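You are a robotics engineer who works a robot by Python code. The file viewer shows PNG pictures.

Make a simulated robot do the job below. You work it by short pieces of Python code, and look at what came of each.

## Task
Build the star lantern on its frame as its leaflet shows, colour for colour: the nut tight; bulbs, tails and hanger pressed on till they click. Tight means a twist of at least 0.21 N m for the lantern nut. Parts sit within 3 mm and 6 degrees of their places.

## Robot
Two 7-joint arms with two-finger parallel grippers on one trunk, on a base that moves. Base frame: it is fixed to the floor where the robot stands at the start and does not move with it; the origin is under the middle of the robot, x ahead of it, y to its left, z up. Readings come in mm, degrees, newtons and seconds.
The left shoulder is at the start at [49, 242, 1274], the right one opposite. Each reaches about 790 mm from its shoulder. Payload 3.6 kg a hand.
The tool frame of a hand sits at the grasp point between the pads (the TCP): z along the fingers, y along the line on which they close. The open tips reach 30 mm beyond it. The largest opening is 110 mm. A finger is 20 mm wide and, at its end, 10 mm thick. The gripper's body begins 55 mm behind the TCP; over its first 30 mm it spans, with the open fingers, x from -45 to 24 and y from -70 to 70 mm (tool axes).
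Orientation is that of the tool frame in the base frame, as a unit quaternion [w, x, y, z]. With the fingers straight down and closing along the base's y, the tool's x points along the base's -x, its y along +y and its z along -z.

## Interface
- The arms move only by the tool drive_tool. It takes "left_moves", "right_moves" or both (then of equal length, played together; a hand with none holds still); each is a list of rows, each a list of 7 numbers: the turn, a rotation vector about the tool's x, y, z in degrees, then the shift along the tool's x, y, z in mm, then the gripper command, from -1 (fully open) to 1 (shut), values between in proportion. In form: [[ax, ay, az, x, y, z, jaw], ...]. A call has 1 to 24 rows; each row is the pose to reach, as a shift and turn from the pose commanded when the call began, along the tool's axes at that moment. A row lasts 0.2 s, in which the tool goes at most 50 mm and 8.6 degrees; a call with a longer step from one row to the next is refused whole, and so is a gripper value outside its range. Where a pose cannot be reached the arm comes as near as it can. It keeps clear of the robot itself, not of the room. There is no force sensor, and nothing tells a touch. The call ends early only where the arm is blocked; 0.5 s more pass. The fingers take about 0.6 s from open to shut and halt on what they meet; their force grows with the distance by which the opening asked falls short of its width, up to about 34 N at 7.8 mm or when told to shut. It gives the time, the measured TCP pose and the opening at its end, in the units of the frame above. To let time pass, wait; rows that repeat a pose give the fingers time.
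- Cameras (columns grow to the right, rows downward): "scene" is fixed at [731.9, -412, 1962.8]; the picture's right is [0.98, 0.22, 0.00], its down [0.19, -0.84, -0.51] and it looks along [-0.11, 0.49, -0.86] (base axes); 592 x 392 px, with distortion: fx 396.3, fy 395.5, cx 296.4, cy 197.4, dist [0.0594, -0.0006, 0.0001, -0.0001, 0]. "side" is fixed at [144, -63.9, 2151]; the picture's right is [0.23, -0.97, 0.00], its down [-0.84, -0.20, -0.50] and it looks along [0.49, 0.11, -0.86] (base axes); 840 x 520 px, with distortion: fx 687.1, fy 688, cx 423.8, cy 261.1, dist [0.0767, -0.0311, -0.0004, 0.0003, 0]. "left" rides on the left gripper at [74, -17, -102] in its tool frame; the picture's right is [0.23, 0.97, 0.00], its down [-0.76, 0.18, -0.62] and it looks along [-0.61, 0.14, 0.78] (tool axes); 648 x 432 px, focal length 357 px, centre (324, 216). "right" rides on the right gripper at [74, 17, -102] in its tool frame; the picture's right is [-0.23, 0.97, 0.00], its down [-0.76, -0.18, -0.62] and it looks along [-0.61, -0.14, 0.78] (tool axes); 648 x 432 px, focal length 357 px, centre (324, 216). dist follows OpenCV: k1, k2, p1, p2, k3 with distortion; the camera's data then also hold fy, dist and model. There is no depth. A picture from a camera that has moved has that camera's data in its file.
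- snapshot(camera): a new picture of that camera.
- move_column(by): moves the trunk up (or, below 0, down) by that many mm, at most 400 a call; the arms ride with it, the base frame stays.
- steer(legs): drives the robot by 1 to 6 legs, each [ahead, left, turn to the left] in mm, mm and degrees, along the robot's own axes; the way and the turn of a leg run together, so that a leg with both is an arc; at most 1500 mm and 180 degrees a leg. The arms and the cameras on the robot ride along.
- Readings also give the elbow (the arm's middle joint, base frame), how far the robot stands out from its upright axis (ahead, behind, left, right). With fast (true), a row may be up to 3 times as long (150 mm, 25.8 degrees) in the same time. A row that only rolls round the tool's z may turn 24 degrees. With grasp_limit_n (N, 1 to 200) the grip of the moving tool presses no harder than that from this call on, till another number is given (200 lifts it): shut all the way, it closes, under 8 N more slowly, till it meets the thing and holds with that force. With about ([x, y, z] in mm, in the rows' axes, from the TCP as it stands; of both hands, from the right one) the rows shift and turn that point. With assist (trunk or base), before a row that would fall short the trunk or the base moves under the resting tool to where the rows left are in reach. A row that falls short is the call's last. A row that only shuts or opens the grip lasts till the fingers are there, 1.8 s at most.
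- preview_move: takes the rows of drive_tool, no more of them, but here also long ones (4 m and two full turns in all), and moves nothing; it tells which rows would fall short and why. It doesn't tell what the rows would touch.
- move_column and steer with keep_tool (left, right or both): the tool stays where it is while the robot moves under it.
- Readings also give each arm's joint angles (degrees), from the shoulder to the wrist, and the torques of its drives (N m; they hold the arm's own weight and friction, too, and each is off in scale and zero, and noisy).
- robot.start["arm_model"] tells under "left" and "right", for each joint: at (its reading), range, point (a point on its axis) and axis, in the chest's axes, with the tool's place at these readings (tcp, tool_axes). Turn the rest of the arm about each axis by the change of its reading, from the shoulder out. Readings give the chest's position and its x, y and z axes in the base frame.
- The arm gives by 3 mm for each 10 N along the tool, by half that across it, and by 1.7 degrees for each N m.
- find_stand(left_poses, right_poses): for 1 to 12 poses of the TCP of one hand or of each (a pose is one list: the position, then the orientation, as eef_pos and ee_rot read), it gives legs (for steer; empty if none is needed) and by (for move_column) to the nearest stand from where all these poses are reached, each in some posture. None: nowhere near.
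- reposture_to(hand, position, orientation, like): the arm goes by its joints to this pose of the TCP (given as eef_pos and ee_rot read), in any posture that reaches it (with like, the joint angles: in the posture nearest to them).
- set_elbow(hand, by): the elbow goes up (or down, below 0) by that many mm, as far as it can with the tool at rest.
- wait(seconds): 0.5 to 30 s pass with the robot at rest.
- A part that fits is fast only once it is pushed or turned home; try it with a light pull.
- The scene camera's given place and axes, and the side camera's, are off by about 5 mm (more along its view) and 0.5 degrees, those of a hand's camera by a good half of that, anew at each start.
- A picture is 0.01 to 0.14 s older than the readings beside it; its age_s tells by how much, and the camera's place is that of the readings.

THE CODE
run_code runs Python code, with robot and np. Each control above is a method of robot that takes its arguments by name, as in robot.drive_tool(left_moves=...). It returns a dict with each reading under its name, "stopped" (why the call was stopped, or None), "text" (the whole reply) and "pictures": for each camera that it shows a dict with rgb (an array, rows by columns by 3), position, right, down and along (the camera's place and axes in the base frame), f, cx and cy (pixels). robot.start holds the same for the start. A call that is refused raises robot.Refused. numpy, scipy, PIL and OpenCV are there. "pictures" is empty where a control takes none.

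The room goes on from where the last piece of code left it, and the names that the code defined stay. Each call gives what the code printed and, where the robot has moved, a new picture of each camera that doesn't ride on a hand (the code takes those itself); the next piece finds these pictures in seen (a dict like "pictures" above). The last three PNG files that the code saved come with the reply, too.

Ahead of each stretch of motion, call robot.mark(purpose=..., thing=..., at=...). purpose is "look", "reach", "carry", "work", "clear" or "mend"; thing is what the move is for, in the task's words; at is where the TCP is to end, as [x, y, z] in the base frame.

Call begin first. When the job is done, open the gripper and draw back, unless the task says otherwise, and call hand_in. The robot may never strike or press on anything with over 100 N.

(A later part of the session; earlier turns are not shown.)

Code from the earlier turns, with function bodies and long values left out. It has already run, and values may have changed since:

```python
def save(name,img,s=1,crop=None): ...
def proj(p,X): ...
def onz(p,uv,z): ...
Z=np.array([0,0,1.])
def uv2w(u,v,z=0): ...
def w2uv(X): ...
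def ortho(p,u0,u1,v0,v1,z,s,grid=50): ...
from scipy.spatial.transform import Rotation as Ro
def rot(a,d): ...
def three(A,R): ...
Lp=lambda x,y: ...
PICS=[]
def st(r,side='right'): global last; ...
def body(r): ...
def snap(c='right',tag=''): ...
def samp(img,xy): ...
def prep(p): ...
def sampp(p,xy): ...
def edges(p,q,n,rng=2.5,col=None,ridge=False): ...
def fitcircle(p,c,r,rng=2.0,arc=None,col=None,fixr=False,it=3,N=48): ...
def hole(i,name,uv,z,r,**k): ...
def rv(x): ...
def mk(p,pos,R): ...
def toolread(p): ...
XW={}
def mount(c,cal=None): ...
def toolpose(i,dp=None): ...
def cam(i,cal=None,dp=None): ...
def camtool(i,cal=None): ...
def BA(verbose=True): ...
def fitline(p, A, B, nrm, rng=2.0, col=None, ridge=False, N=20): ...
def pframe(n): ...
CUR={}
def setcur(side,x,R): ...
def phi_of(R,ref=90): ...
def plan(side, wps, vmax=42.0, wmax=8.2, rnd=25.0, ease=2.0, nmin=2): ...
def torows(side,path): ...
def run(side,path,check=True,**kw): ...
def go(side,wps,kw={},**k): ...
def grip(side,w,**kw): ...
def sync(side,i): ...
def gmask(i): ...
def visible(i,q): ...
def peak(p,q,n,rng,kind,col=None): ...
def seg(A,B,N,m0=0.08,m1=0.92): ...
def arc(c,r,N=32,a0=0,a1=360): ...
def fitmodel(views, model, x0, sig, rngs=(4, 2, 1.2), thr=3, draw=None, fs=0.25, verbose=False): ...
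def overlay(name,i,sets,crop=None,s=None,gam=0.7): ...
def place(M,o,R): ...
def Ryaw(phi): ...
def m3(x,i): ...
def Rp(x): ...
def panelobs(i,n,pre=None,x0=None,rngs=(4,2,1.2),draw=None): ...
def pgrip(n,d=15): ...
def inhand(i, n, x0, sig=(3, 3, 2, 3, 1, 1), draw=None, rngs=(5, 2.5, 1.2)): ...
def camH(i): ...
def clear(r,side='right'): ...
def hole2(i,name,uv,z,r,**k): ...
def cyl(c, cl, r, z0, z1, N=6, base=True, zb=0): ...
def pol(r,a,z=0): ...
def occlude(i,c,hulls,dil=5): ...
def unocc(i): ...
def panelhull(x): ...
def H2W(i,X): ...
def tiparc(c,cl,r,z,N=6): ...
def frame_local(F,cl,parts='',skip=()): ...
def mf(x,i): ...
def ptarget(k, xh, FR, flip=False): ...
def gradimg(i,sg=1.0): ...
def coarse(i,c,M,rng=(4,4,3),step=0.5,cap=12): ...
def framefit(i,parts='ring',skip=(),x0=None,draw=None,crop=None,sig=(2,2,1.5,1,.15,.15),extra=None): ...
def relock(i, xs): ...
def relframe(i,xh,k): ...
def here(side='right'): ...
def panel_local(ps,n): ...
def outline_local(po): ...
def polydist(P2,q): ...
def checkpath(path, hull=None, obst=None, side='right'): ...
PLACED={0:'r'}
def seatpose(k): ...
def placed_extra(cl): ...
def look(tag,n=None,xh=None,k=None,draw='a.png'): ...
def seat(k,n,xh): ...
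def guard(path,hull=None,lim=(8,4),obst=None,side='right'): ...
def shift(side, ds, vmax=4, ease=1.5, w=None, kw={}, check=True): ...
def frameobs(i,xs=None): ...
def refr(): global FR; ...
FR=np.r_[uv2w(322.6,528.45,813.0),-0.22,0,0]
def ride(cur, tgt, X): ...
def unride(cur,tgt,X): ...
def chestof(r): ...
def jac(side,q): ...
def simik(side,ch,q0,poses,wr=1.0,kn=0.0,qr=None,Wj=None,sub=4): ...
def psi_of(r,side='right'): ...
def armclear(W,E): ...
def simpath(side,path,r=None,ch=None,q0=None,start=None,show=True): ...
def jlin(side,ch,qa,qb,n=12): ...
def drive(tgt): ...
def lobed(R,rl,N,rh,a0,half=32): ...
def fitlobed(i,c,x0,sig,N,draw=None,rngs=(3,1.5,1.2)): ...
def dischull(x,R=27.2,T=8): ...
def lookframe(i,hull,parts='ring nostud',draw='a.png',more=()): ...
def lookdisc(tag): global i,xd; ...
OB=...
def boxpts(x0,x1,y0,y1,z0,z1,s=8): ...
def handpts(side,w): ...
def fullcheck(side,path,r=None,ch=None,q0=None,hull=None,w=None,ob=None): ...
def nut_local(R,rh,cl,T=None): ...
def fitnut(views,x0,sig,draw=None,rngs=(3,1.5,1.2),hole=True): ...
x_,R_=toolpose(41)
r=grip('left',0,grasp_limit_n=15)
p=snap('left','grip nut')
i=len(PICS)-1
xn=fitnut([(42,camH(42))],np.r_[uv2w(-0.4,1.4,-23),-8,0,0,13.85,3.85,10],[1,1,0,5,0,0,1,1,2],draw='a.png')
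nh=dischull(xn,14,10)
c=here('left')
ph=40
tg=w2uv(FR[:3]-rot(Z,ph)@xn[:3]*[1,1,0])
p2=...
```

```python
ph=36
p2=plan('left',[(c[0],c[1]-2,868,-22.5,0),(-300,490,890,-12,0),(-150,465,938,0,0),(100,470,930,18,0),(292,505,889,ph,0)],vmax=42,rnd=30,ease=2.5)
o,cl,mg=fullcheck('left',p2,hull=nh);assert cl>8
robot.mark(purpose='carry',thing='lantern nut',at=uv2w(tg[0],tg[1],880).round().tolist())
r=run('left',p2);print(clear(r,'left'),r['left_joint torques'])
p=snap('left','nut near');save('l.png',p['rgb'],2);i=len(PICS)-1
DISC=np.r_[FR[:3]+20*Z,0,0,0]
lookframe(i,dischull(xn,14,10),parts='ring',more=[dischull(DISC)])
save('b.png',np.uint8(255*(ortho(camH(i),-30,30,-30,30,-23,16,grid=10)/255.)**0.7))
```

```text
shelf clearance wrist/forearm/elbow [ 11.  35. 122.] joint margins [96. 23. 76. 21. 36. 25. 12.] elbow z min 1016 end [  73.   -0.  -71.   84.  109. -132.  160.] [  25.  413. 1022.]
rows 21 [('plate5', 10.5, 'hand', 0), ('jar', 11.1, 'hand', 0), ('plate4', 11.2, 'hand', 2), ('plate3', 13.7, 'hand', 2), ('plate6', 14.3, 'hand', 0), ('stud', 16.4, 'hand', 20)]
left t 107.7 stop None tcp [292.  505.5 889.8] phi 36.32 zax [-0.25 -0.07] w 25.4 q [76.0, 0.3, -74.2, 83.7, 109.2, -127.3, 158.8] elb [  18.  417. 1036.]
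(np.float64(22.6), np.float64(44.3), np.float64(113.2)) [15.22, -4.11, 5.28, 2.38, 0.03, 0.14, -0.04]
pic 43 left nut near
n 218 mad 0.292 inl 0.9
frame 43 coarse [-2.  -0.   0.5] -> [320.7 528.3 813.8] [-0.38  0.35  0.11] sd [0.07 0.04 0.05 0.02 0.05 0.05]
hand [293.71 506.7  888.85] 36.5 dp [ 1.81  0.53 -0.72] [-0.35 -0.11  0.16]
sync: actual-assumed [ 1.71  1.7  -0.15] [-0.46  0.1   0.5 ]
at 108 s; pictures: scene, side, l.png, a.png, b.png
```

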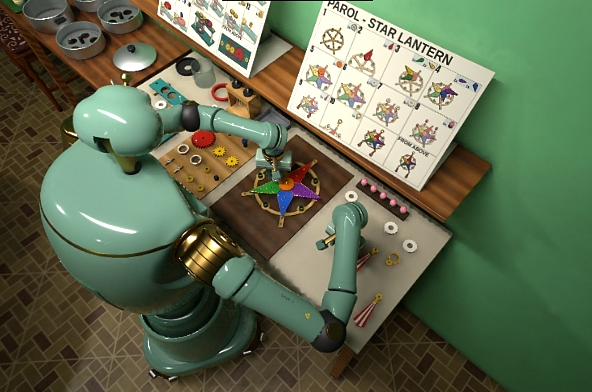

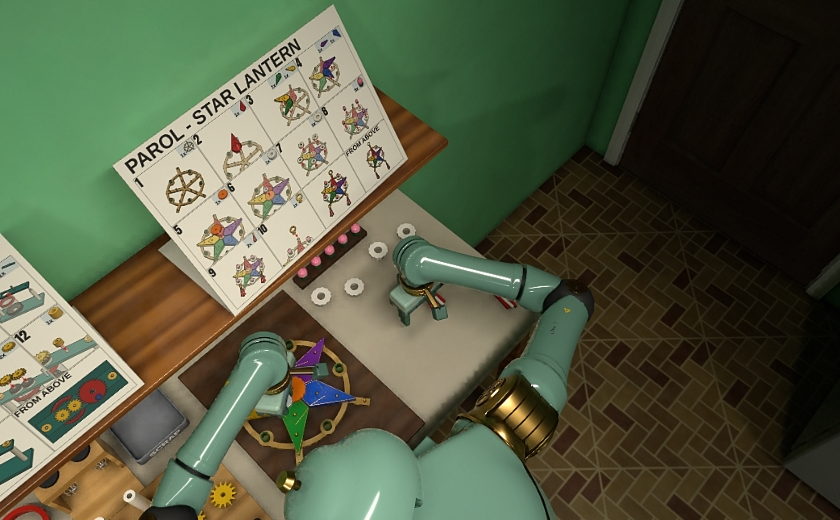

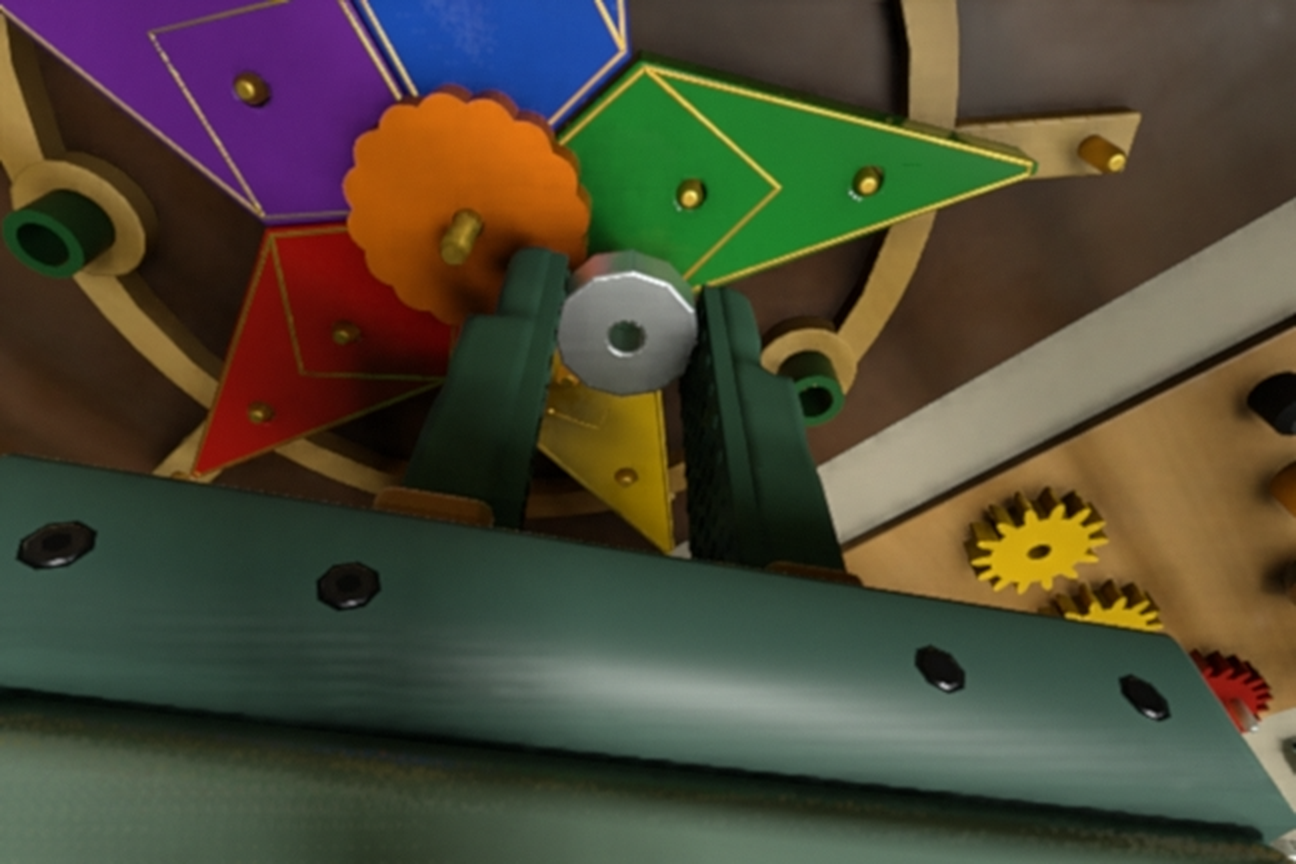

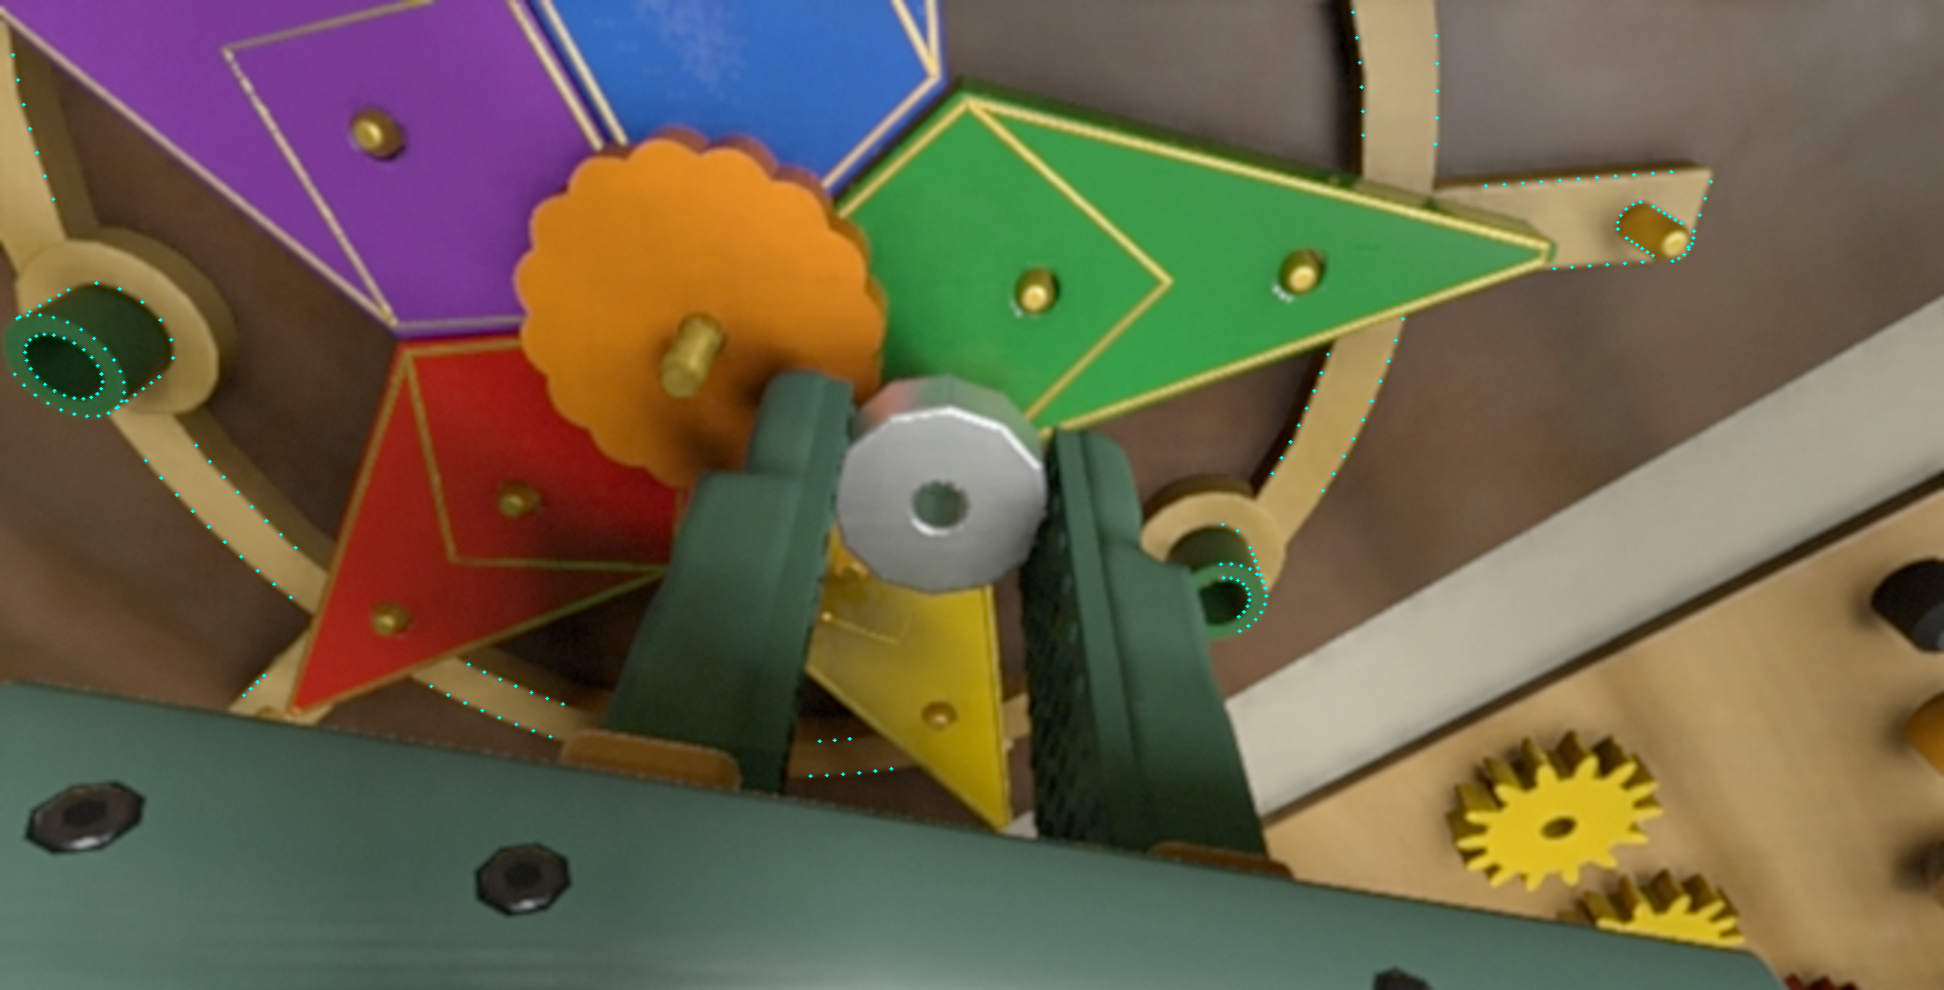

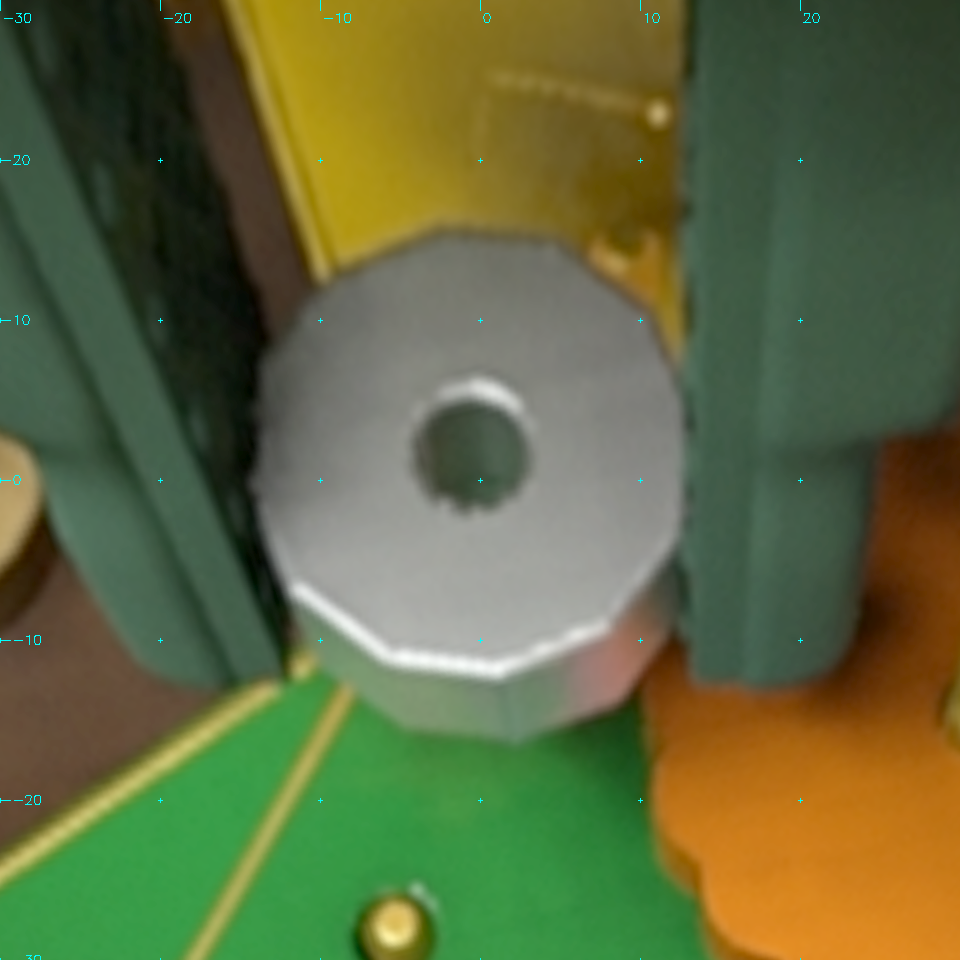

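```python
import inspect
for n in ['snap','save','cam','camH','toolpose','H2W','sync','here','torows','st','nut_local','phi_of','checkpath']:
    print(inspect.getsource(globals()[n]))
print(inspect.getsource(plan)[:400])
xn2=fitnut([(43,camH(43))],xn.copy(),[2,2,0.01,5,0.01,0.01,0.01,0.3,0.01],draw='a.png')
print(xn2)
```

```text
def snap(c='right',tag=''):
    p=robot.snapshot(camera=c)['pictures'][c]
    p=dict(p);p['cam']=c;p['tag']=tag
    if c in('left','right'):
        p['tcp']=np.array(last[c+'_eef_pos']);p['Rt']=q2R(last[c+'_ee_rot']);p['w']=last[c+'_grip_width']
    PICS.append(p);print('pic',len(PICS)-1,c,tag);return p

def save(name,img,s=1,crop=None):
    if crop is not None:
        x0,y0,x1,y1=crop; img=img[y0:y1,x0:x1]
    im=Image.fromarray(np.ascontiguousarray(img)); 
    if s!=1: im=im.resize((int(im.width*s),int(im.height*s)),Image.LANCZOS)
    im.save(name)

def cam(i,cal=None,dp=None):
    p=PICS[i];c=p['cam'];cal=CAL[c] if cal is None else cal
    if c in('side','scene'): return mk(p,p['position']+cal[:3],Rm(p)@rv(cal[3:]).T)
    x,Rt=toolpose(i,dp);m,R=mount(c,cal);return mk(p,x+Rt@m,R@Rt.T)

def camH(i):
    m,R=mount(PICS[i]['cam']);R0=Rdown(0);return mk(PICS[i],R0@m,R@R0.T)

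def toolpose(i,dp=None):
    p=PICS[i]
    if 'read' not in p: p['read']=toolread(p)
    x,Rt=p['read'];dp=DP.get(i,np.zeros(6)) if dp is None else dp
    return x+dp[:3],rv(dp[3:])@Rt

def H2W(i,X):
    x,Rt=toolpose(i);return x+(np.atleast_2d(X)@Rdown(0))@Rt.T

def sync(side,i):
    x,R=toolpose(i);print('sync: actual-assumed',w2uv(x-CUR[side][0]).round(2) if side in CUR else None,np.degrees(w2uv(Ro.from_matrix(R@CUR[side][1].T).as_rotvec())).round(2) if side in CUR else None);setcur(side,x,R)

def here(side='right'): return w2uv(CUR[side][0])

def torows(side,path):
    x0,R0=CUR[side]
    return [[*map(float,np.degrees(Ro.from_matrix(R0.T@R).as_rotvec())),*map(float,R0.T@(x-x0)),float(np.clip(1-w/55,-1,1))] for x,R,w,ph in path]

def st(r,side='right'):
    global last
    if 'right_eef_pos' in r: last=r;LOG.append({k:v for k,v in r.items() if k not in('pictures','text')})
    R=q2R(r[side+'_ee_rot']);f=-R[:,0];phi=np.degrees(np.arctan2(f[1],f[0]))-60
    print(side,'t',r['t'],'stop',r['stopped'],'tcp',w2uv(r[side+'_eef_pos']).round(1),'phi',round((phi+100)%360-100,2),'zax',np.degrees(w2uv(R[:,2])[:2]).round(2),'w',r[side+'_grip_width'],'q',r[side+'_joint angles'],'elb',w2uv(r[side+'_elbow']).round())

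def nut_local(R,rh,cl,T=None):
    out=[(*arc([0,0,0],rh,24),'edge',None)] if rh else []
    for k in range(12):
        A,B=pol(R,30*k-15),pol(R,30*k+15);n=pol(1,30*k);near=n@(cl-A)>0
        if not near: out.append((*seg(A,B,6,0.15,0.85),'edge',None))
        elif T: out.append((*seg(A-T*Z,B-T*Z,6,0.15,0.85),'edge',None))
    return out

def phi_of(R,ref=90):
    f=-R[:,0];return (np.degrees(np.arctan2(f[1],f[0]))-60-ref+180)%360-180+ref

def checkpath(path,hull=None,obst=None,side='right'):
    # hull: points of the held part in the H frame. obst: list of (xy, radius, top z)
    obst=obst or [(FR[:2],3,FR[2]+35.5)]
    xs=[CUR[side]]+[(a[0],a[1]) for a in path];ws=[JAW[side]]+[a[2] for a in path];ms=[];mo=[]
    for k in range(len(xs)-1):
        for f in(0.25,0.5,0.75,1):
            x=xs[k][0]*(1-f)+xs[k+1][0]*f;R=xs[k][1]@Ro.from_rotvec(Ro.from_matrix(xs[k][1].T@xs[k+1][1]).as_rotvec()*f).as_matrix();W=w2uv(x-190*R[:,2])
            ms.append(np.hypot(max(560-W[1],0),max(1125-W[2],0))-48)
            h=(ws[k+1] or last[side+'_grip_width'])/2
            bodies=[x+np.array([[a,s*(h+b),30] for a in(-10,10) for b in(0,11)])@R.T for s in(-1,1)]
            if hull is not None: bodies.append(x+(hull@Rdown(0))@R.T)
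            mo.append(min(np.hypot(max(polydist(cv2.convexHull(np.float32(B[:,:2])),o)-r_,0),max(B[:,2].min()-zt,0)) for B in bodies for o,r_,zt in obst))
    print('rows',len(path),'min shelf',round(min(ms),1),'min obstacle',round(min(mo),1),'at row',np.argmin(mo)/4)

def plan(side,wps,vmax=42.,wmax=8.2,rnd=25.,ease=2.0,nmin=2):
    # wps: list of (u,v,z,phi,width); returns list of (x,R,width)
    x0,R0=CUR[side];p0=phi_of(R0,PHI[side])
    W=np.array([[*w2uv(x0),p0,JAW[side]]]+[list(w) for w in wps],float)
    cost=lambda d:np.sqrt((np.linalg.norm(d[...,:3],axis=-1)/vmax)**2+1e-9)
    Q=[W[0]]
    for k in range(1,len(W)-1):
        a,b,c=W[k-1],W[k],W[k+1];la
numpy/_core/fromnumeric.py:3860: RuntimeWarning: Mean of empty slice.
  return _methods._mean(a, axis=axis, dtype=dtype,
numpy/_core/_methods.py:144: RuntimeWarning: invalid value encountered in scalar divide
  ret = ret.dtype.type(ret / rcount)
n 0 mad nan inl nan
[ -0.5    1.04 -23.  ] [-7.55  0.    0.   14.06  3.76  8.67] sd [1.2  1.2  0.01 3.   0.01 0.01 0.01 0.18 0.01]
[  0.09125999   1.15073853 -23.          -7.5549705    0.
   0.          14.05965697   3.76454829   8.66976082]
at 108 s; pictures: a.png
```

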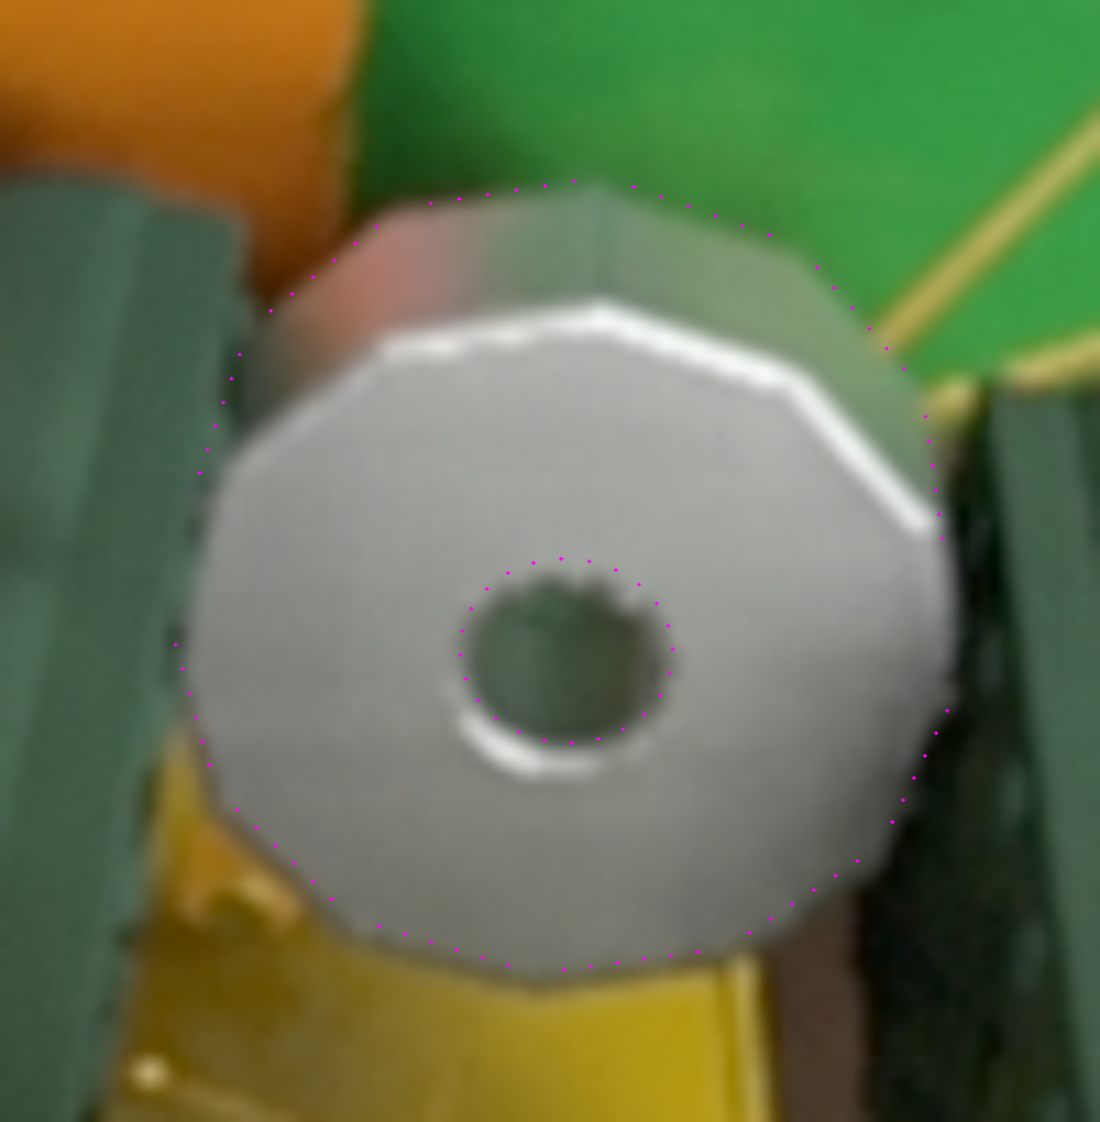

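```python
p=snap('left','nut near frame');i=len(PICS)-1
xn2=fitnut([(i,camH(i))],xn.copy(),[2,2,0.01,5,0.01,0.01,0.01,0.3,0.01],draw='a.png')
save('b.png',p['rgb'],2)
```

```text
pic 44 left nut near frame
n 64 mad 0.34 inl 0.8
[ -0.58   1.44 -23.  ] [-7.38 -0.    0.   14.07  3.64  8.67] sd [0.04 0.05 0.01 1.65 0.01 0.01 0.02 0.04 0.01]
at 108 s; pictures: a.png, b.png
```

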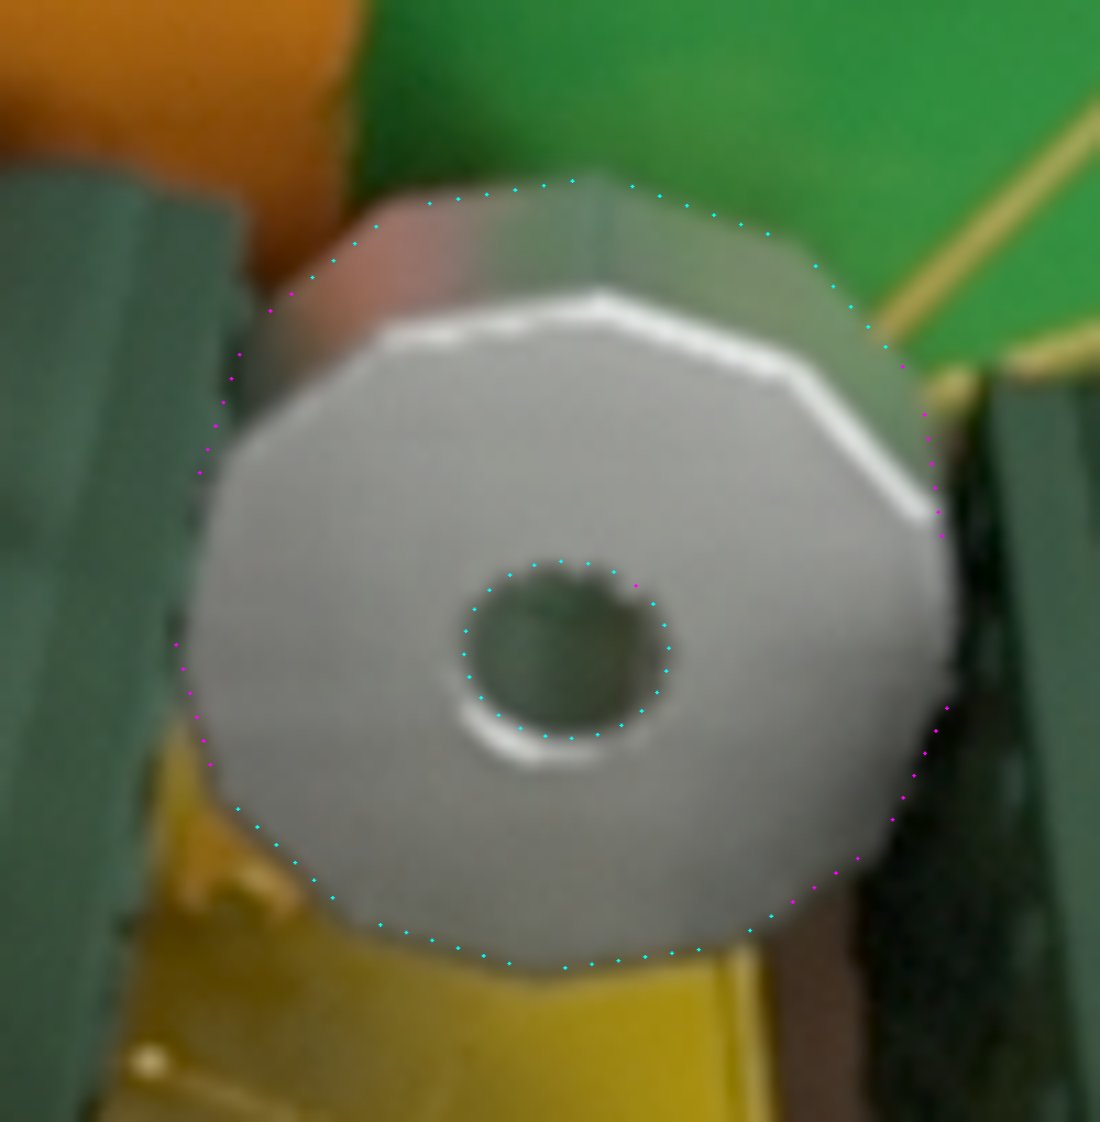

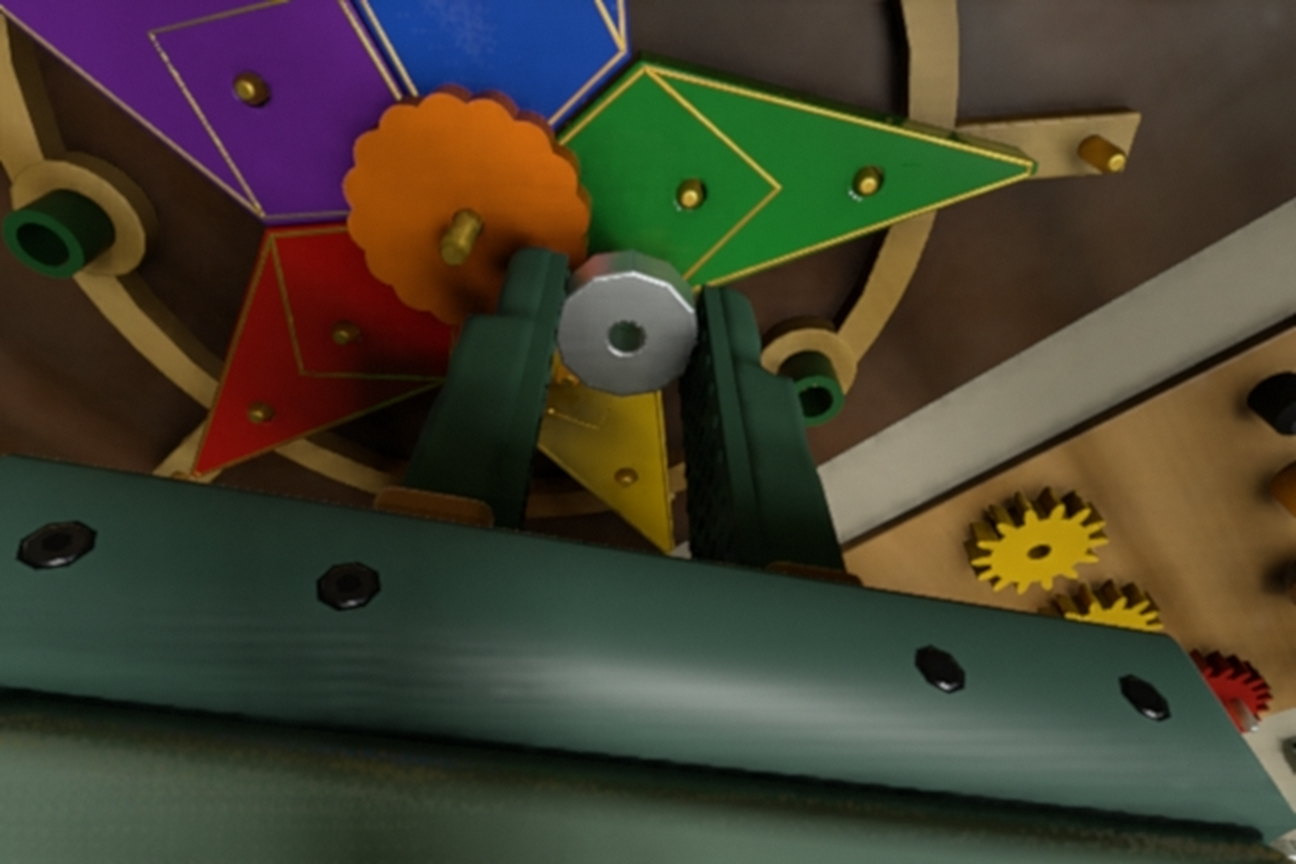

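```python
xn=xn2
for k in range(2):
    p=snap('left','nut near frame');i=len(PICS)-1
    xn2=fitnut([(i,camH(i))],xn.copy(),[2,2,0.01,5,0.01,0.01,0.01,0.3,0.01])
    print(p.get('age_s'))
nh=np.array([[*(xn[:2]+15*np.array([np.cos(a),np.sin(a)])),z] for a in np.linspace(0,2*np.pi,12,endpoint=False) for z in(-23,-33)])
lookframe(i,nh,draw='a.png')
PICS[43].pop('mask',None)
fitnut([(43,camH(43))],xn.copy(),[2,2,0.01,5,0.01,0.01,0.01,0.3,0.01])
print(PICS[43].get('age_s'))
```

```text
pic 45 left nut near frame
n 65 mad 0.358 inl 0.8
[ -0.46   1.69 -23.  ] [-8.2   0.    0.   14.45  3.62  8.67] sd [0.05 0.04 0.01 1.23 0.01 0.01 0.04 0.05 0.01]
0.029
pic 46 left nut near frame
n 64 mad 0.368 inl 0.81
[ -0.53   1.63 -23.  ] [-9.02  0.    0.   14.4   3.62  8.67] sd [0.06 0.05 0.01 1.52 0.01 0.01 0.06 0.05 0.01]
0.029
n 219 mad 0.299 inl 0.9
frame 46 coarse [-2.  -0.   0.5] -> [320.68 528.27 813.81] [-0.39  0.35  0.08] sd [0.07 0.04 0.05 0.02 0.06 0.05]
hand [293.77 506.74 888.86] 36.51 dp [ 1.87  0.57 -0.71] [-0.35 -0.08  0.17]
sync: actual-assumed [0.06 0.04 0.01] [-0.01  0.03  0.01]
n 65 mad 0.352 inl 0.75
[ -0.54   1.59 -23.  ] [-8.56  0.    0.   14.33  3.61  8.67] sd [0.05 0.05 0.01 1.6  0.01 0.01 0.06 0.04 0.01]
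0.029
at 108 s; pictures: a.png
```

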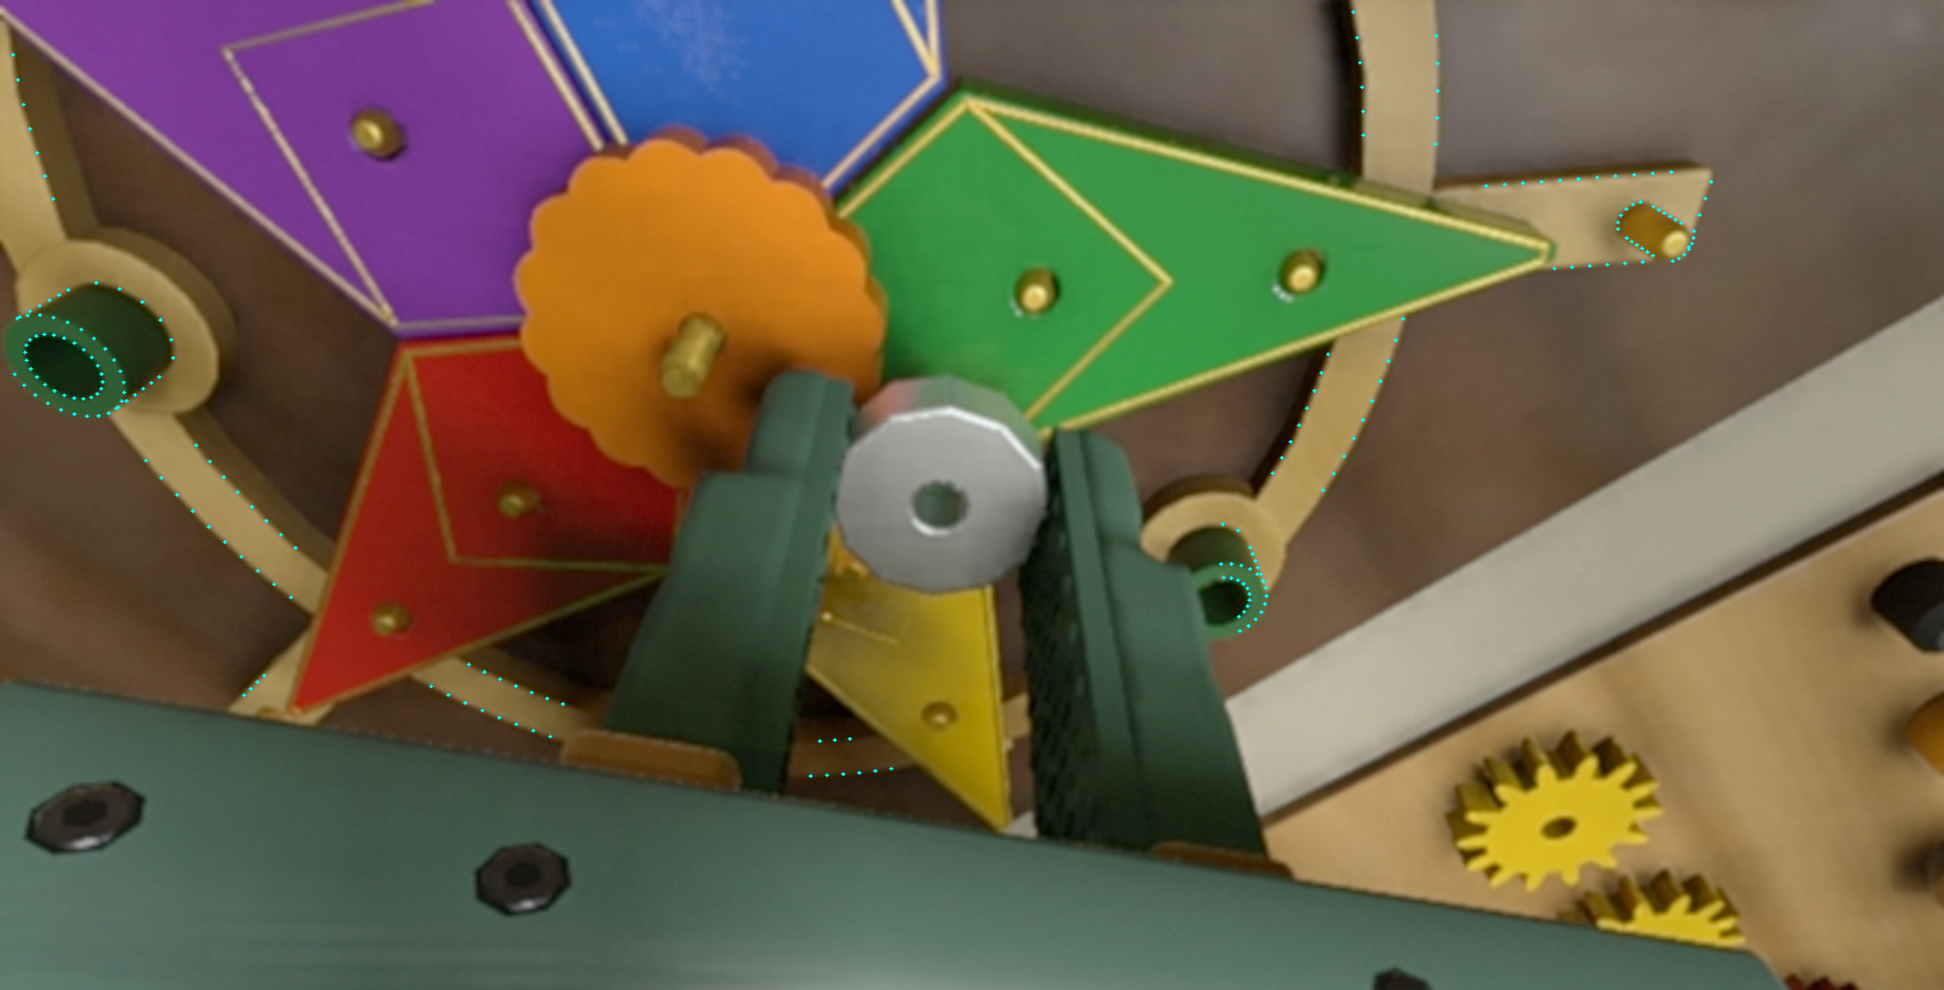

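```python
print(DISC)
xn[:3]=uv2w(-0.5,1.6,-23);xn[6]=14.3
i=46
occlude(i,cam(i),[H2W(i,nh)],dil=9)
best=None
for yaw in (0,5,10,15,20):
    x0=np.r_[FR[:2],833,yaw,0,0,DISC[0] if False else 27,5,0]
    break
c=cam(i)
# stud top & base overlay
pts=[]
for z in (833,848.5):
    pts.append(proj(c,np.array([[FR[0]+2.8*np.cos(a),FR[1]+2.8*np.sin(a),z] for a in np.linspace(0,2*np.pi,20)])))
pts.append(proj(c,np.array([[FR[0]+27*np.cos(a),FR[1]+27*np.sin(a),833] for a in np.linspace(0,2*np.pi,120)])))
overlay('a.png',i,[(pts[0],(255,0,0)),(pts[1],(0,0,255)),(pts[2],(0,255,255))],crop=[160,30,310,180],s=8)
```

```text
[543.60479526 296.35112463 833.           0.           0.
   0.        ]
at 108 s; pictures: a.png
```

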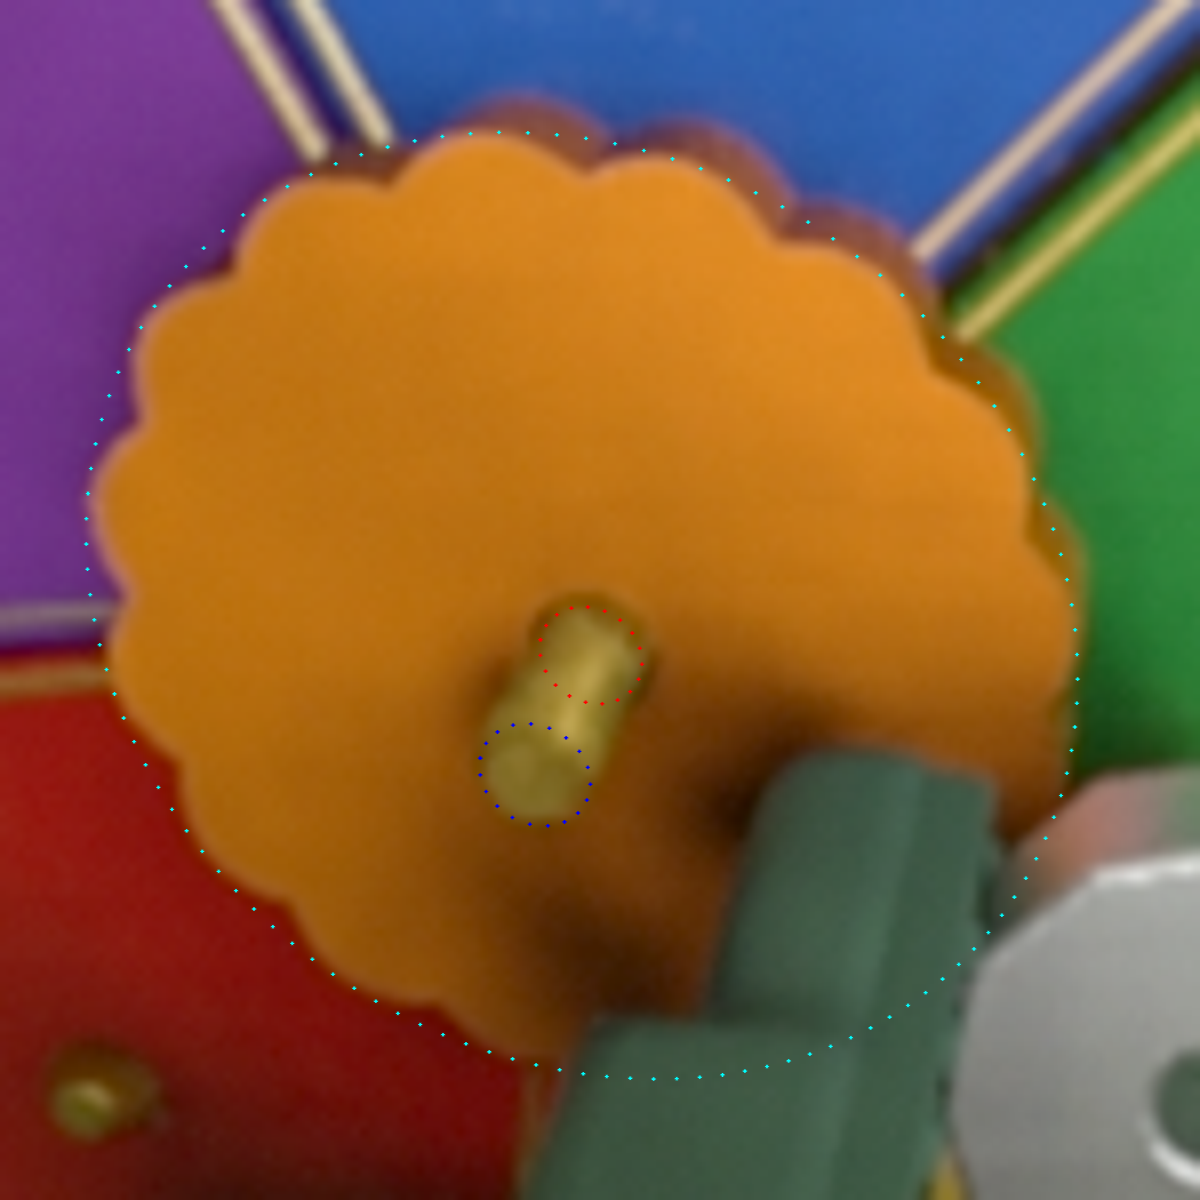

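```python
def nuttcp(phi,z): 
    return np.r_[w2uv(FR[:3]-rot(Z,phi)@np.r_[xn[:2],0])[:2],z]
t=nuttcp(44,884.5);print(t)
path=plan('left',[(*t,44,0)],vmax=12,wmax=4)
guard(path,nh,lim=(6,2),side='left');simpath('left',path)
robot.mark(purpose='carry',thing='lantern nut',at=uv2w(*nuttcp(44,880)).tolist())
r=run('left',path)
p=snap('left','nut above stud');i=len(PICS)-1
fitnut([(i,camH(i))],xn.copy(),[2,2,0.01,5,0.01,0.01,0.01,0.3,0.01])
lookframe(i,nh,draw='a.png')
print(w2uv(H2W(i,np.r_[xn[:2],-33])),w2uv(FR[:3]), r['left_joint torques'] if 'left_joint torques' in r else [k for k in r])
```

```text
[324.07112329 527.6463855  884.5       ]
rows 6 min shelf 12.0 min obstacle 3.0 at row 5.75
shelf clearance wrist/forearm/elbow [ 12.  33. 113.] joint margins [93. 16. 73. 61. 55. 37. 13.] elbow z min 1035 end [  77.   -7.  -73.   72.  105. -124.  159.] [  59.  415. 1040.]
left t 109.3 stop None tcp [321.9 527.9 884. ] phi 43.56 zax [-0.06  0.36] w 25.4 q [75.7, -6.7, -72.3, 71.9, 103.5, -124.9, 159.3] elb [  59.  413. 1037.]
pic 47 left nut above stud
n 65 mad 0.323 inl 0.92
[ -0.58   1.53 -23.  ] [-7.31 -0.    0.   14.3   3.63  8.67] sd [0.04 0.04 0.01 1.21 0.01 0.01 0.01 0.04 0.01]
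n 292 mad 0.332 inl 0.86
frame 47 coarse [-2.   0.5  0. ] -> [320.48 528.66 813.71] [-0.47  0.04  0.07] sd [0.05 0.03 0.03 0.02 0.05 0.04]
hand [323.89 527.38 883.04] 43.88 dp [ 2.04 -0.16 -0.71] [-0.04 -0.07  0.25]
sync: actual-assumed [-0.18 -0.27 -1.46] [ 0.32  0.03 -0.12]
[[322.40591803 528.37246592 850.05020305]] [322.6  528.45 813.  ] [14.71, -4.11, 4.8, 3.35, -0.1, 0.17, 0.0]
at 109 s; pictures: scene, side, a.png
```

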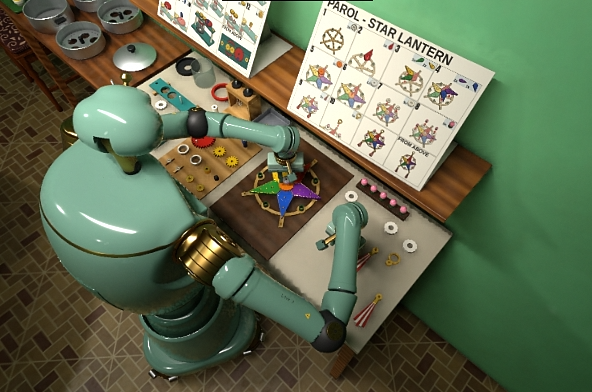

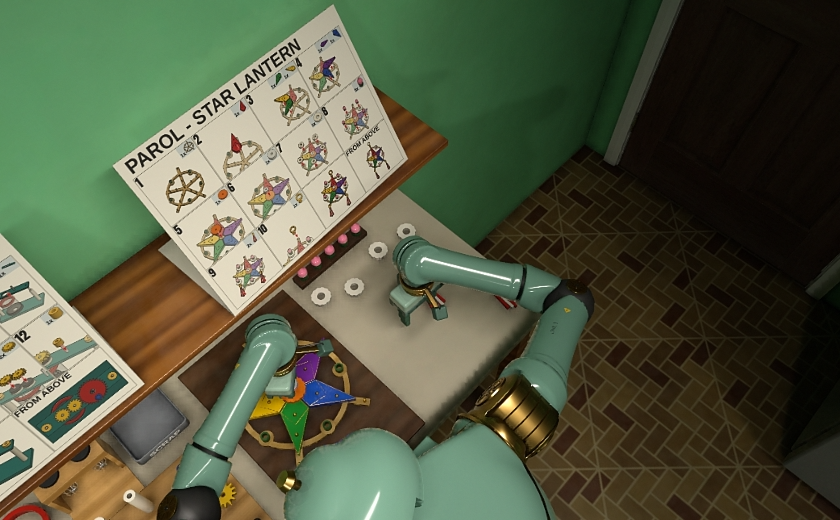

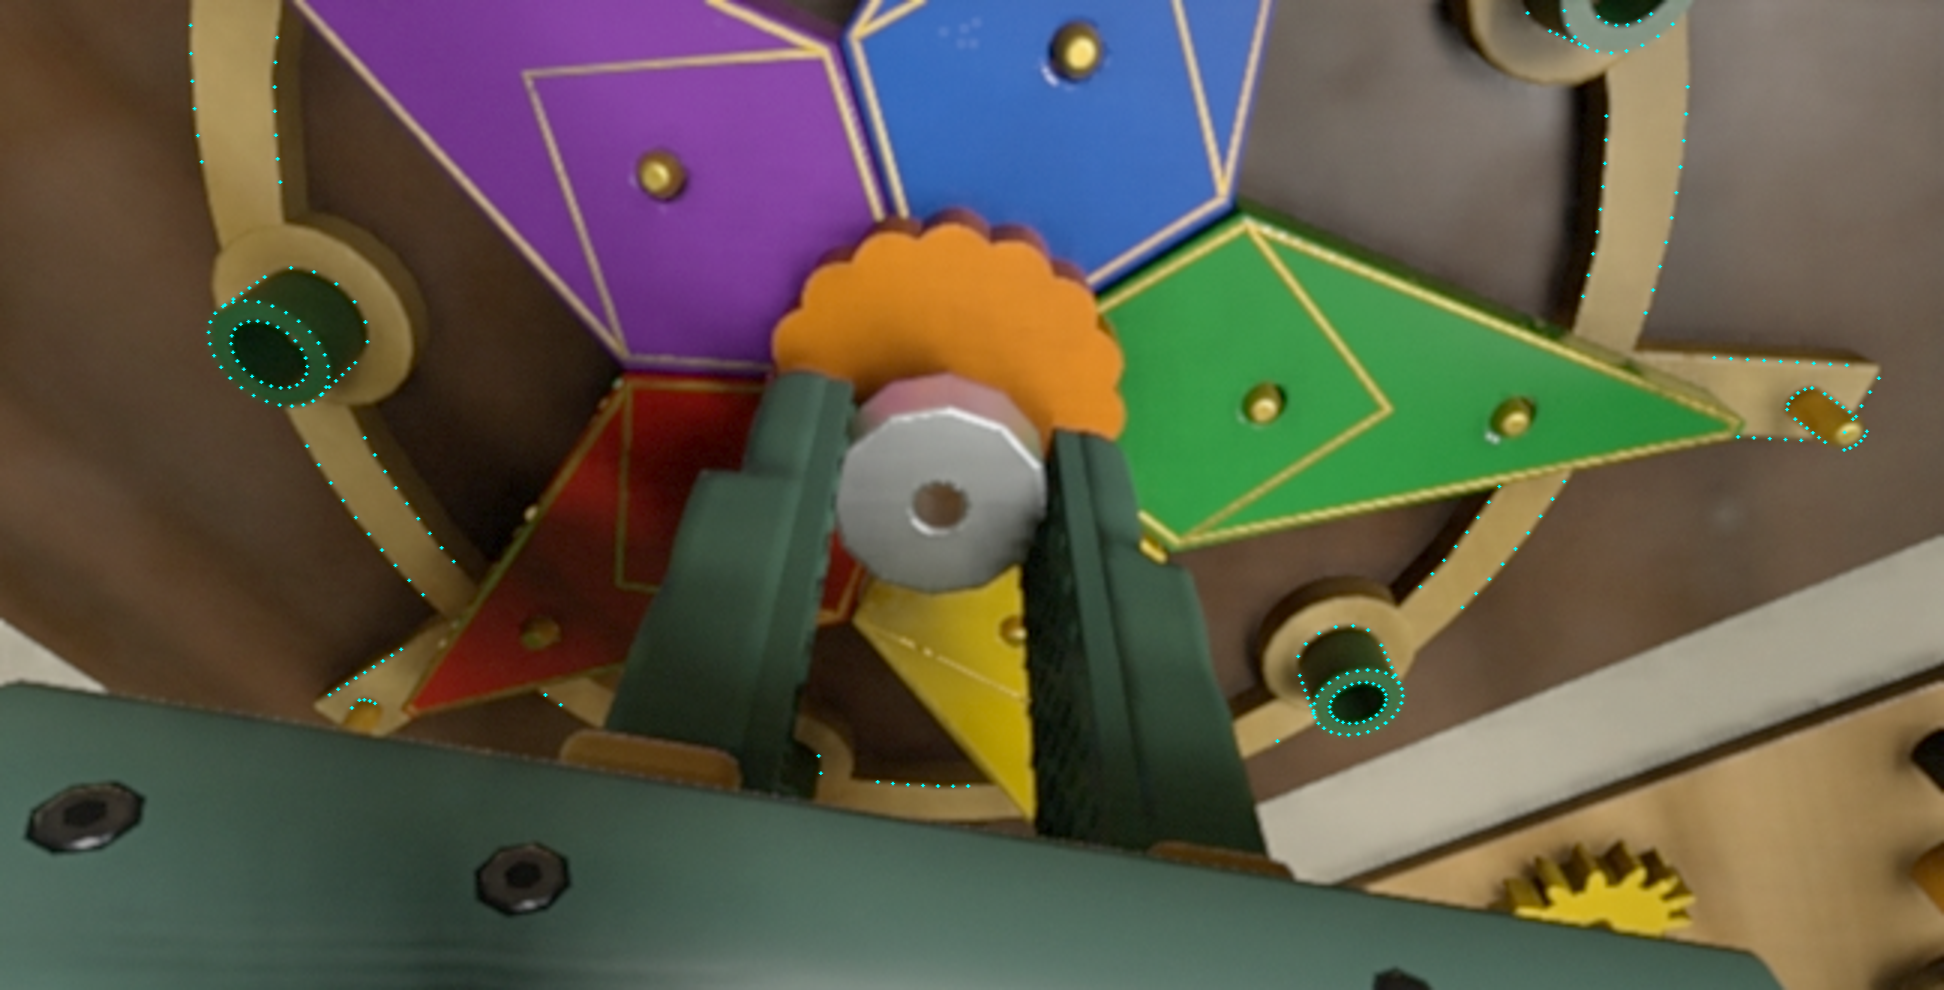

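```python
robot.mark(purpose='carry',thing='lantern nut',at=(CUR['left'][0]+uv2w(0.2,0.1,-4.5)).tolist())
r=shift('left',[[0.2,0.1,-4.5]],vmax=2)
def nutlook(tag='',draw='a.png',dosync=False):
    global xnl
    p=snap('left',tag);i=len(PICS)-1
    xnl=fitnut([(i,camH(i))],xn.copy(),[2,2,0.01,5,0.01,0.01,0.01,0.3,0.01])
    occlude(i,cam(i),[H2W(i,nh)]+[panelhull(seatpose(k_)) for k_ in PLACED],dil=9)
    xs_=framefit(i,skip=tuple(PLACED),draw=draw,parts='ring nostud');relock(i,xs_)
    x,R=toolpose(i)
    print('actual-cmd',w2uv(x-CUR['left'][0]).round(2),np.degrees(w2uv(Ro.from_matrix(R@CUR['left'][1].T).as_rotvec())).round(2),'nut bottom',w2uv(H2W(i,np.r_[xn[:2],-33])).round(2),'torques',[last[k] for k in last if k.startswith('left') and 'torq' in k])
    return i
print([k for k in r]);nutlook('nut on stud')
```

```text
left t 110.2 stop None tcp [321.9 527.3 882.3] phi 43.65 zax [-0.15  0.6 ] w 25.4 q [75.5, -6.7, -72.4, 71.9, 103.0, -124.6, 159.1] elb [  60.  412. 1034.]
['stopped', 'text', 't', 'left_eef_pos', 'left_ee_rot', 'left_grip_width', 'left_joint angles', 'left_joint torques', 'left_elbow', 'right_eef_pos', 'right_ee_rot', 'right_grip_width', 'right_joint angles', 'right_joint torques', 'right_elbow', "left joints allow a turn about the tool's z of", 'trunk travel left (down, up)', 'robot x, y, heading', 'stands out', 'chest position', 'chest axes', 'pictures']
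pic 48 left nut on stud
n 63 mad 0.289 inl 0.9
[ -0.57   1.53 -23.  ] [-6.71 -0.    0.   14.3   3.65  8.67] sd [0.04 0.03 0.01 1.04 0.01 0.01 0.01 0.03 0.01]
n 291 mad 0.39 inl 0.85
frame 48 coarse [-2.  1.  0.] -> [320.53 529.09 813.39] [-0.45  0.09  0.1 ] sd [0.06 0.04 0.04 0.03 0.07 0.04]
hand [323.92 526.83 881.21] 43.85 dp [ 1.95 -0.53 -0.39] [-0.09 -0.1   0.23]
actual-cmd [-0.18 -0.65  2.66] [ 0.14 -0.   -0.03] nut bottom [[322.43 527.9  848.22]] torques [[11.23, -4.02, 3.06, 2.73, 0.39, 0.45, -0.01]]
at 110 s; pictures: scene, side, a.png
```

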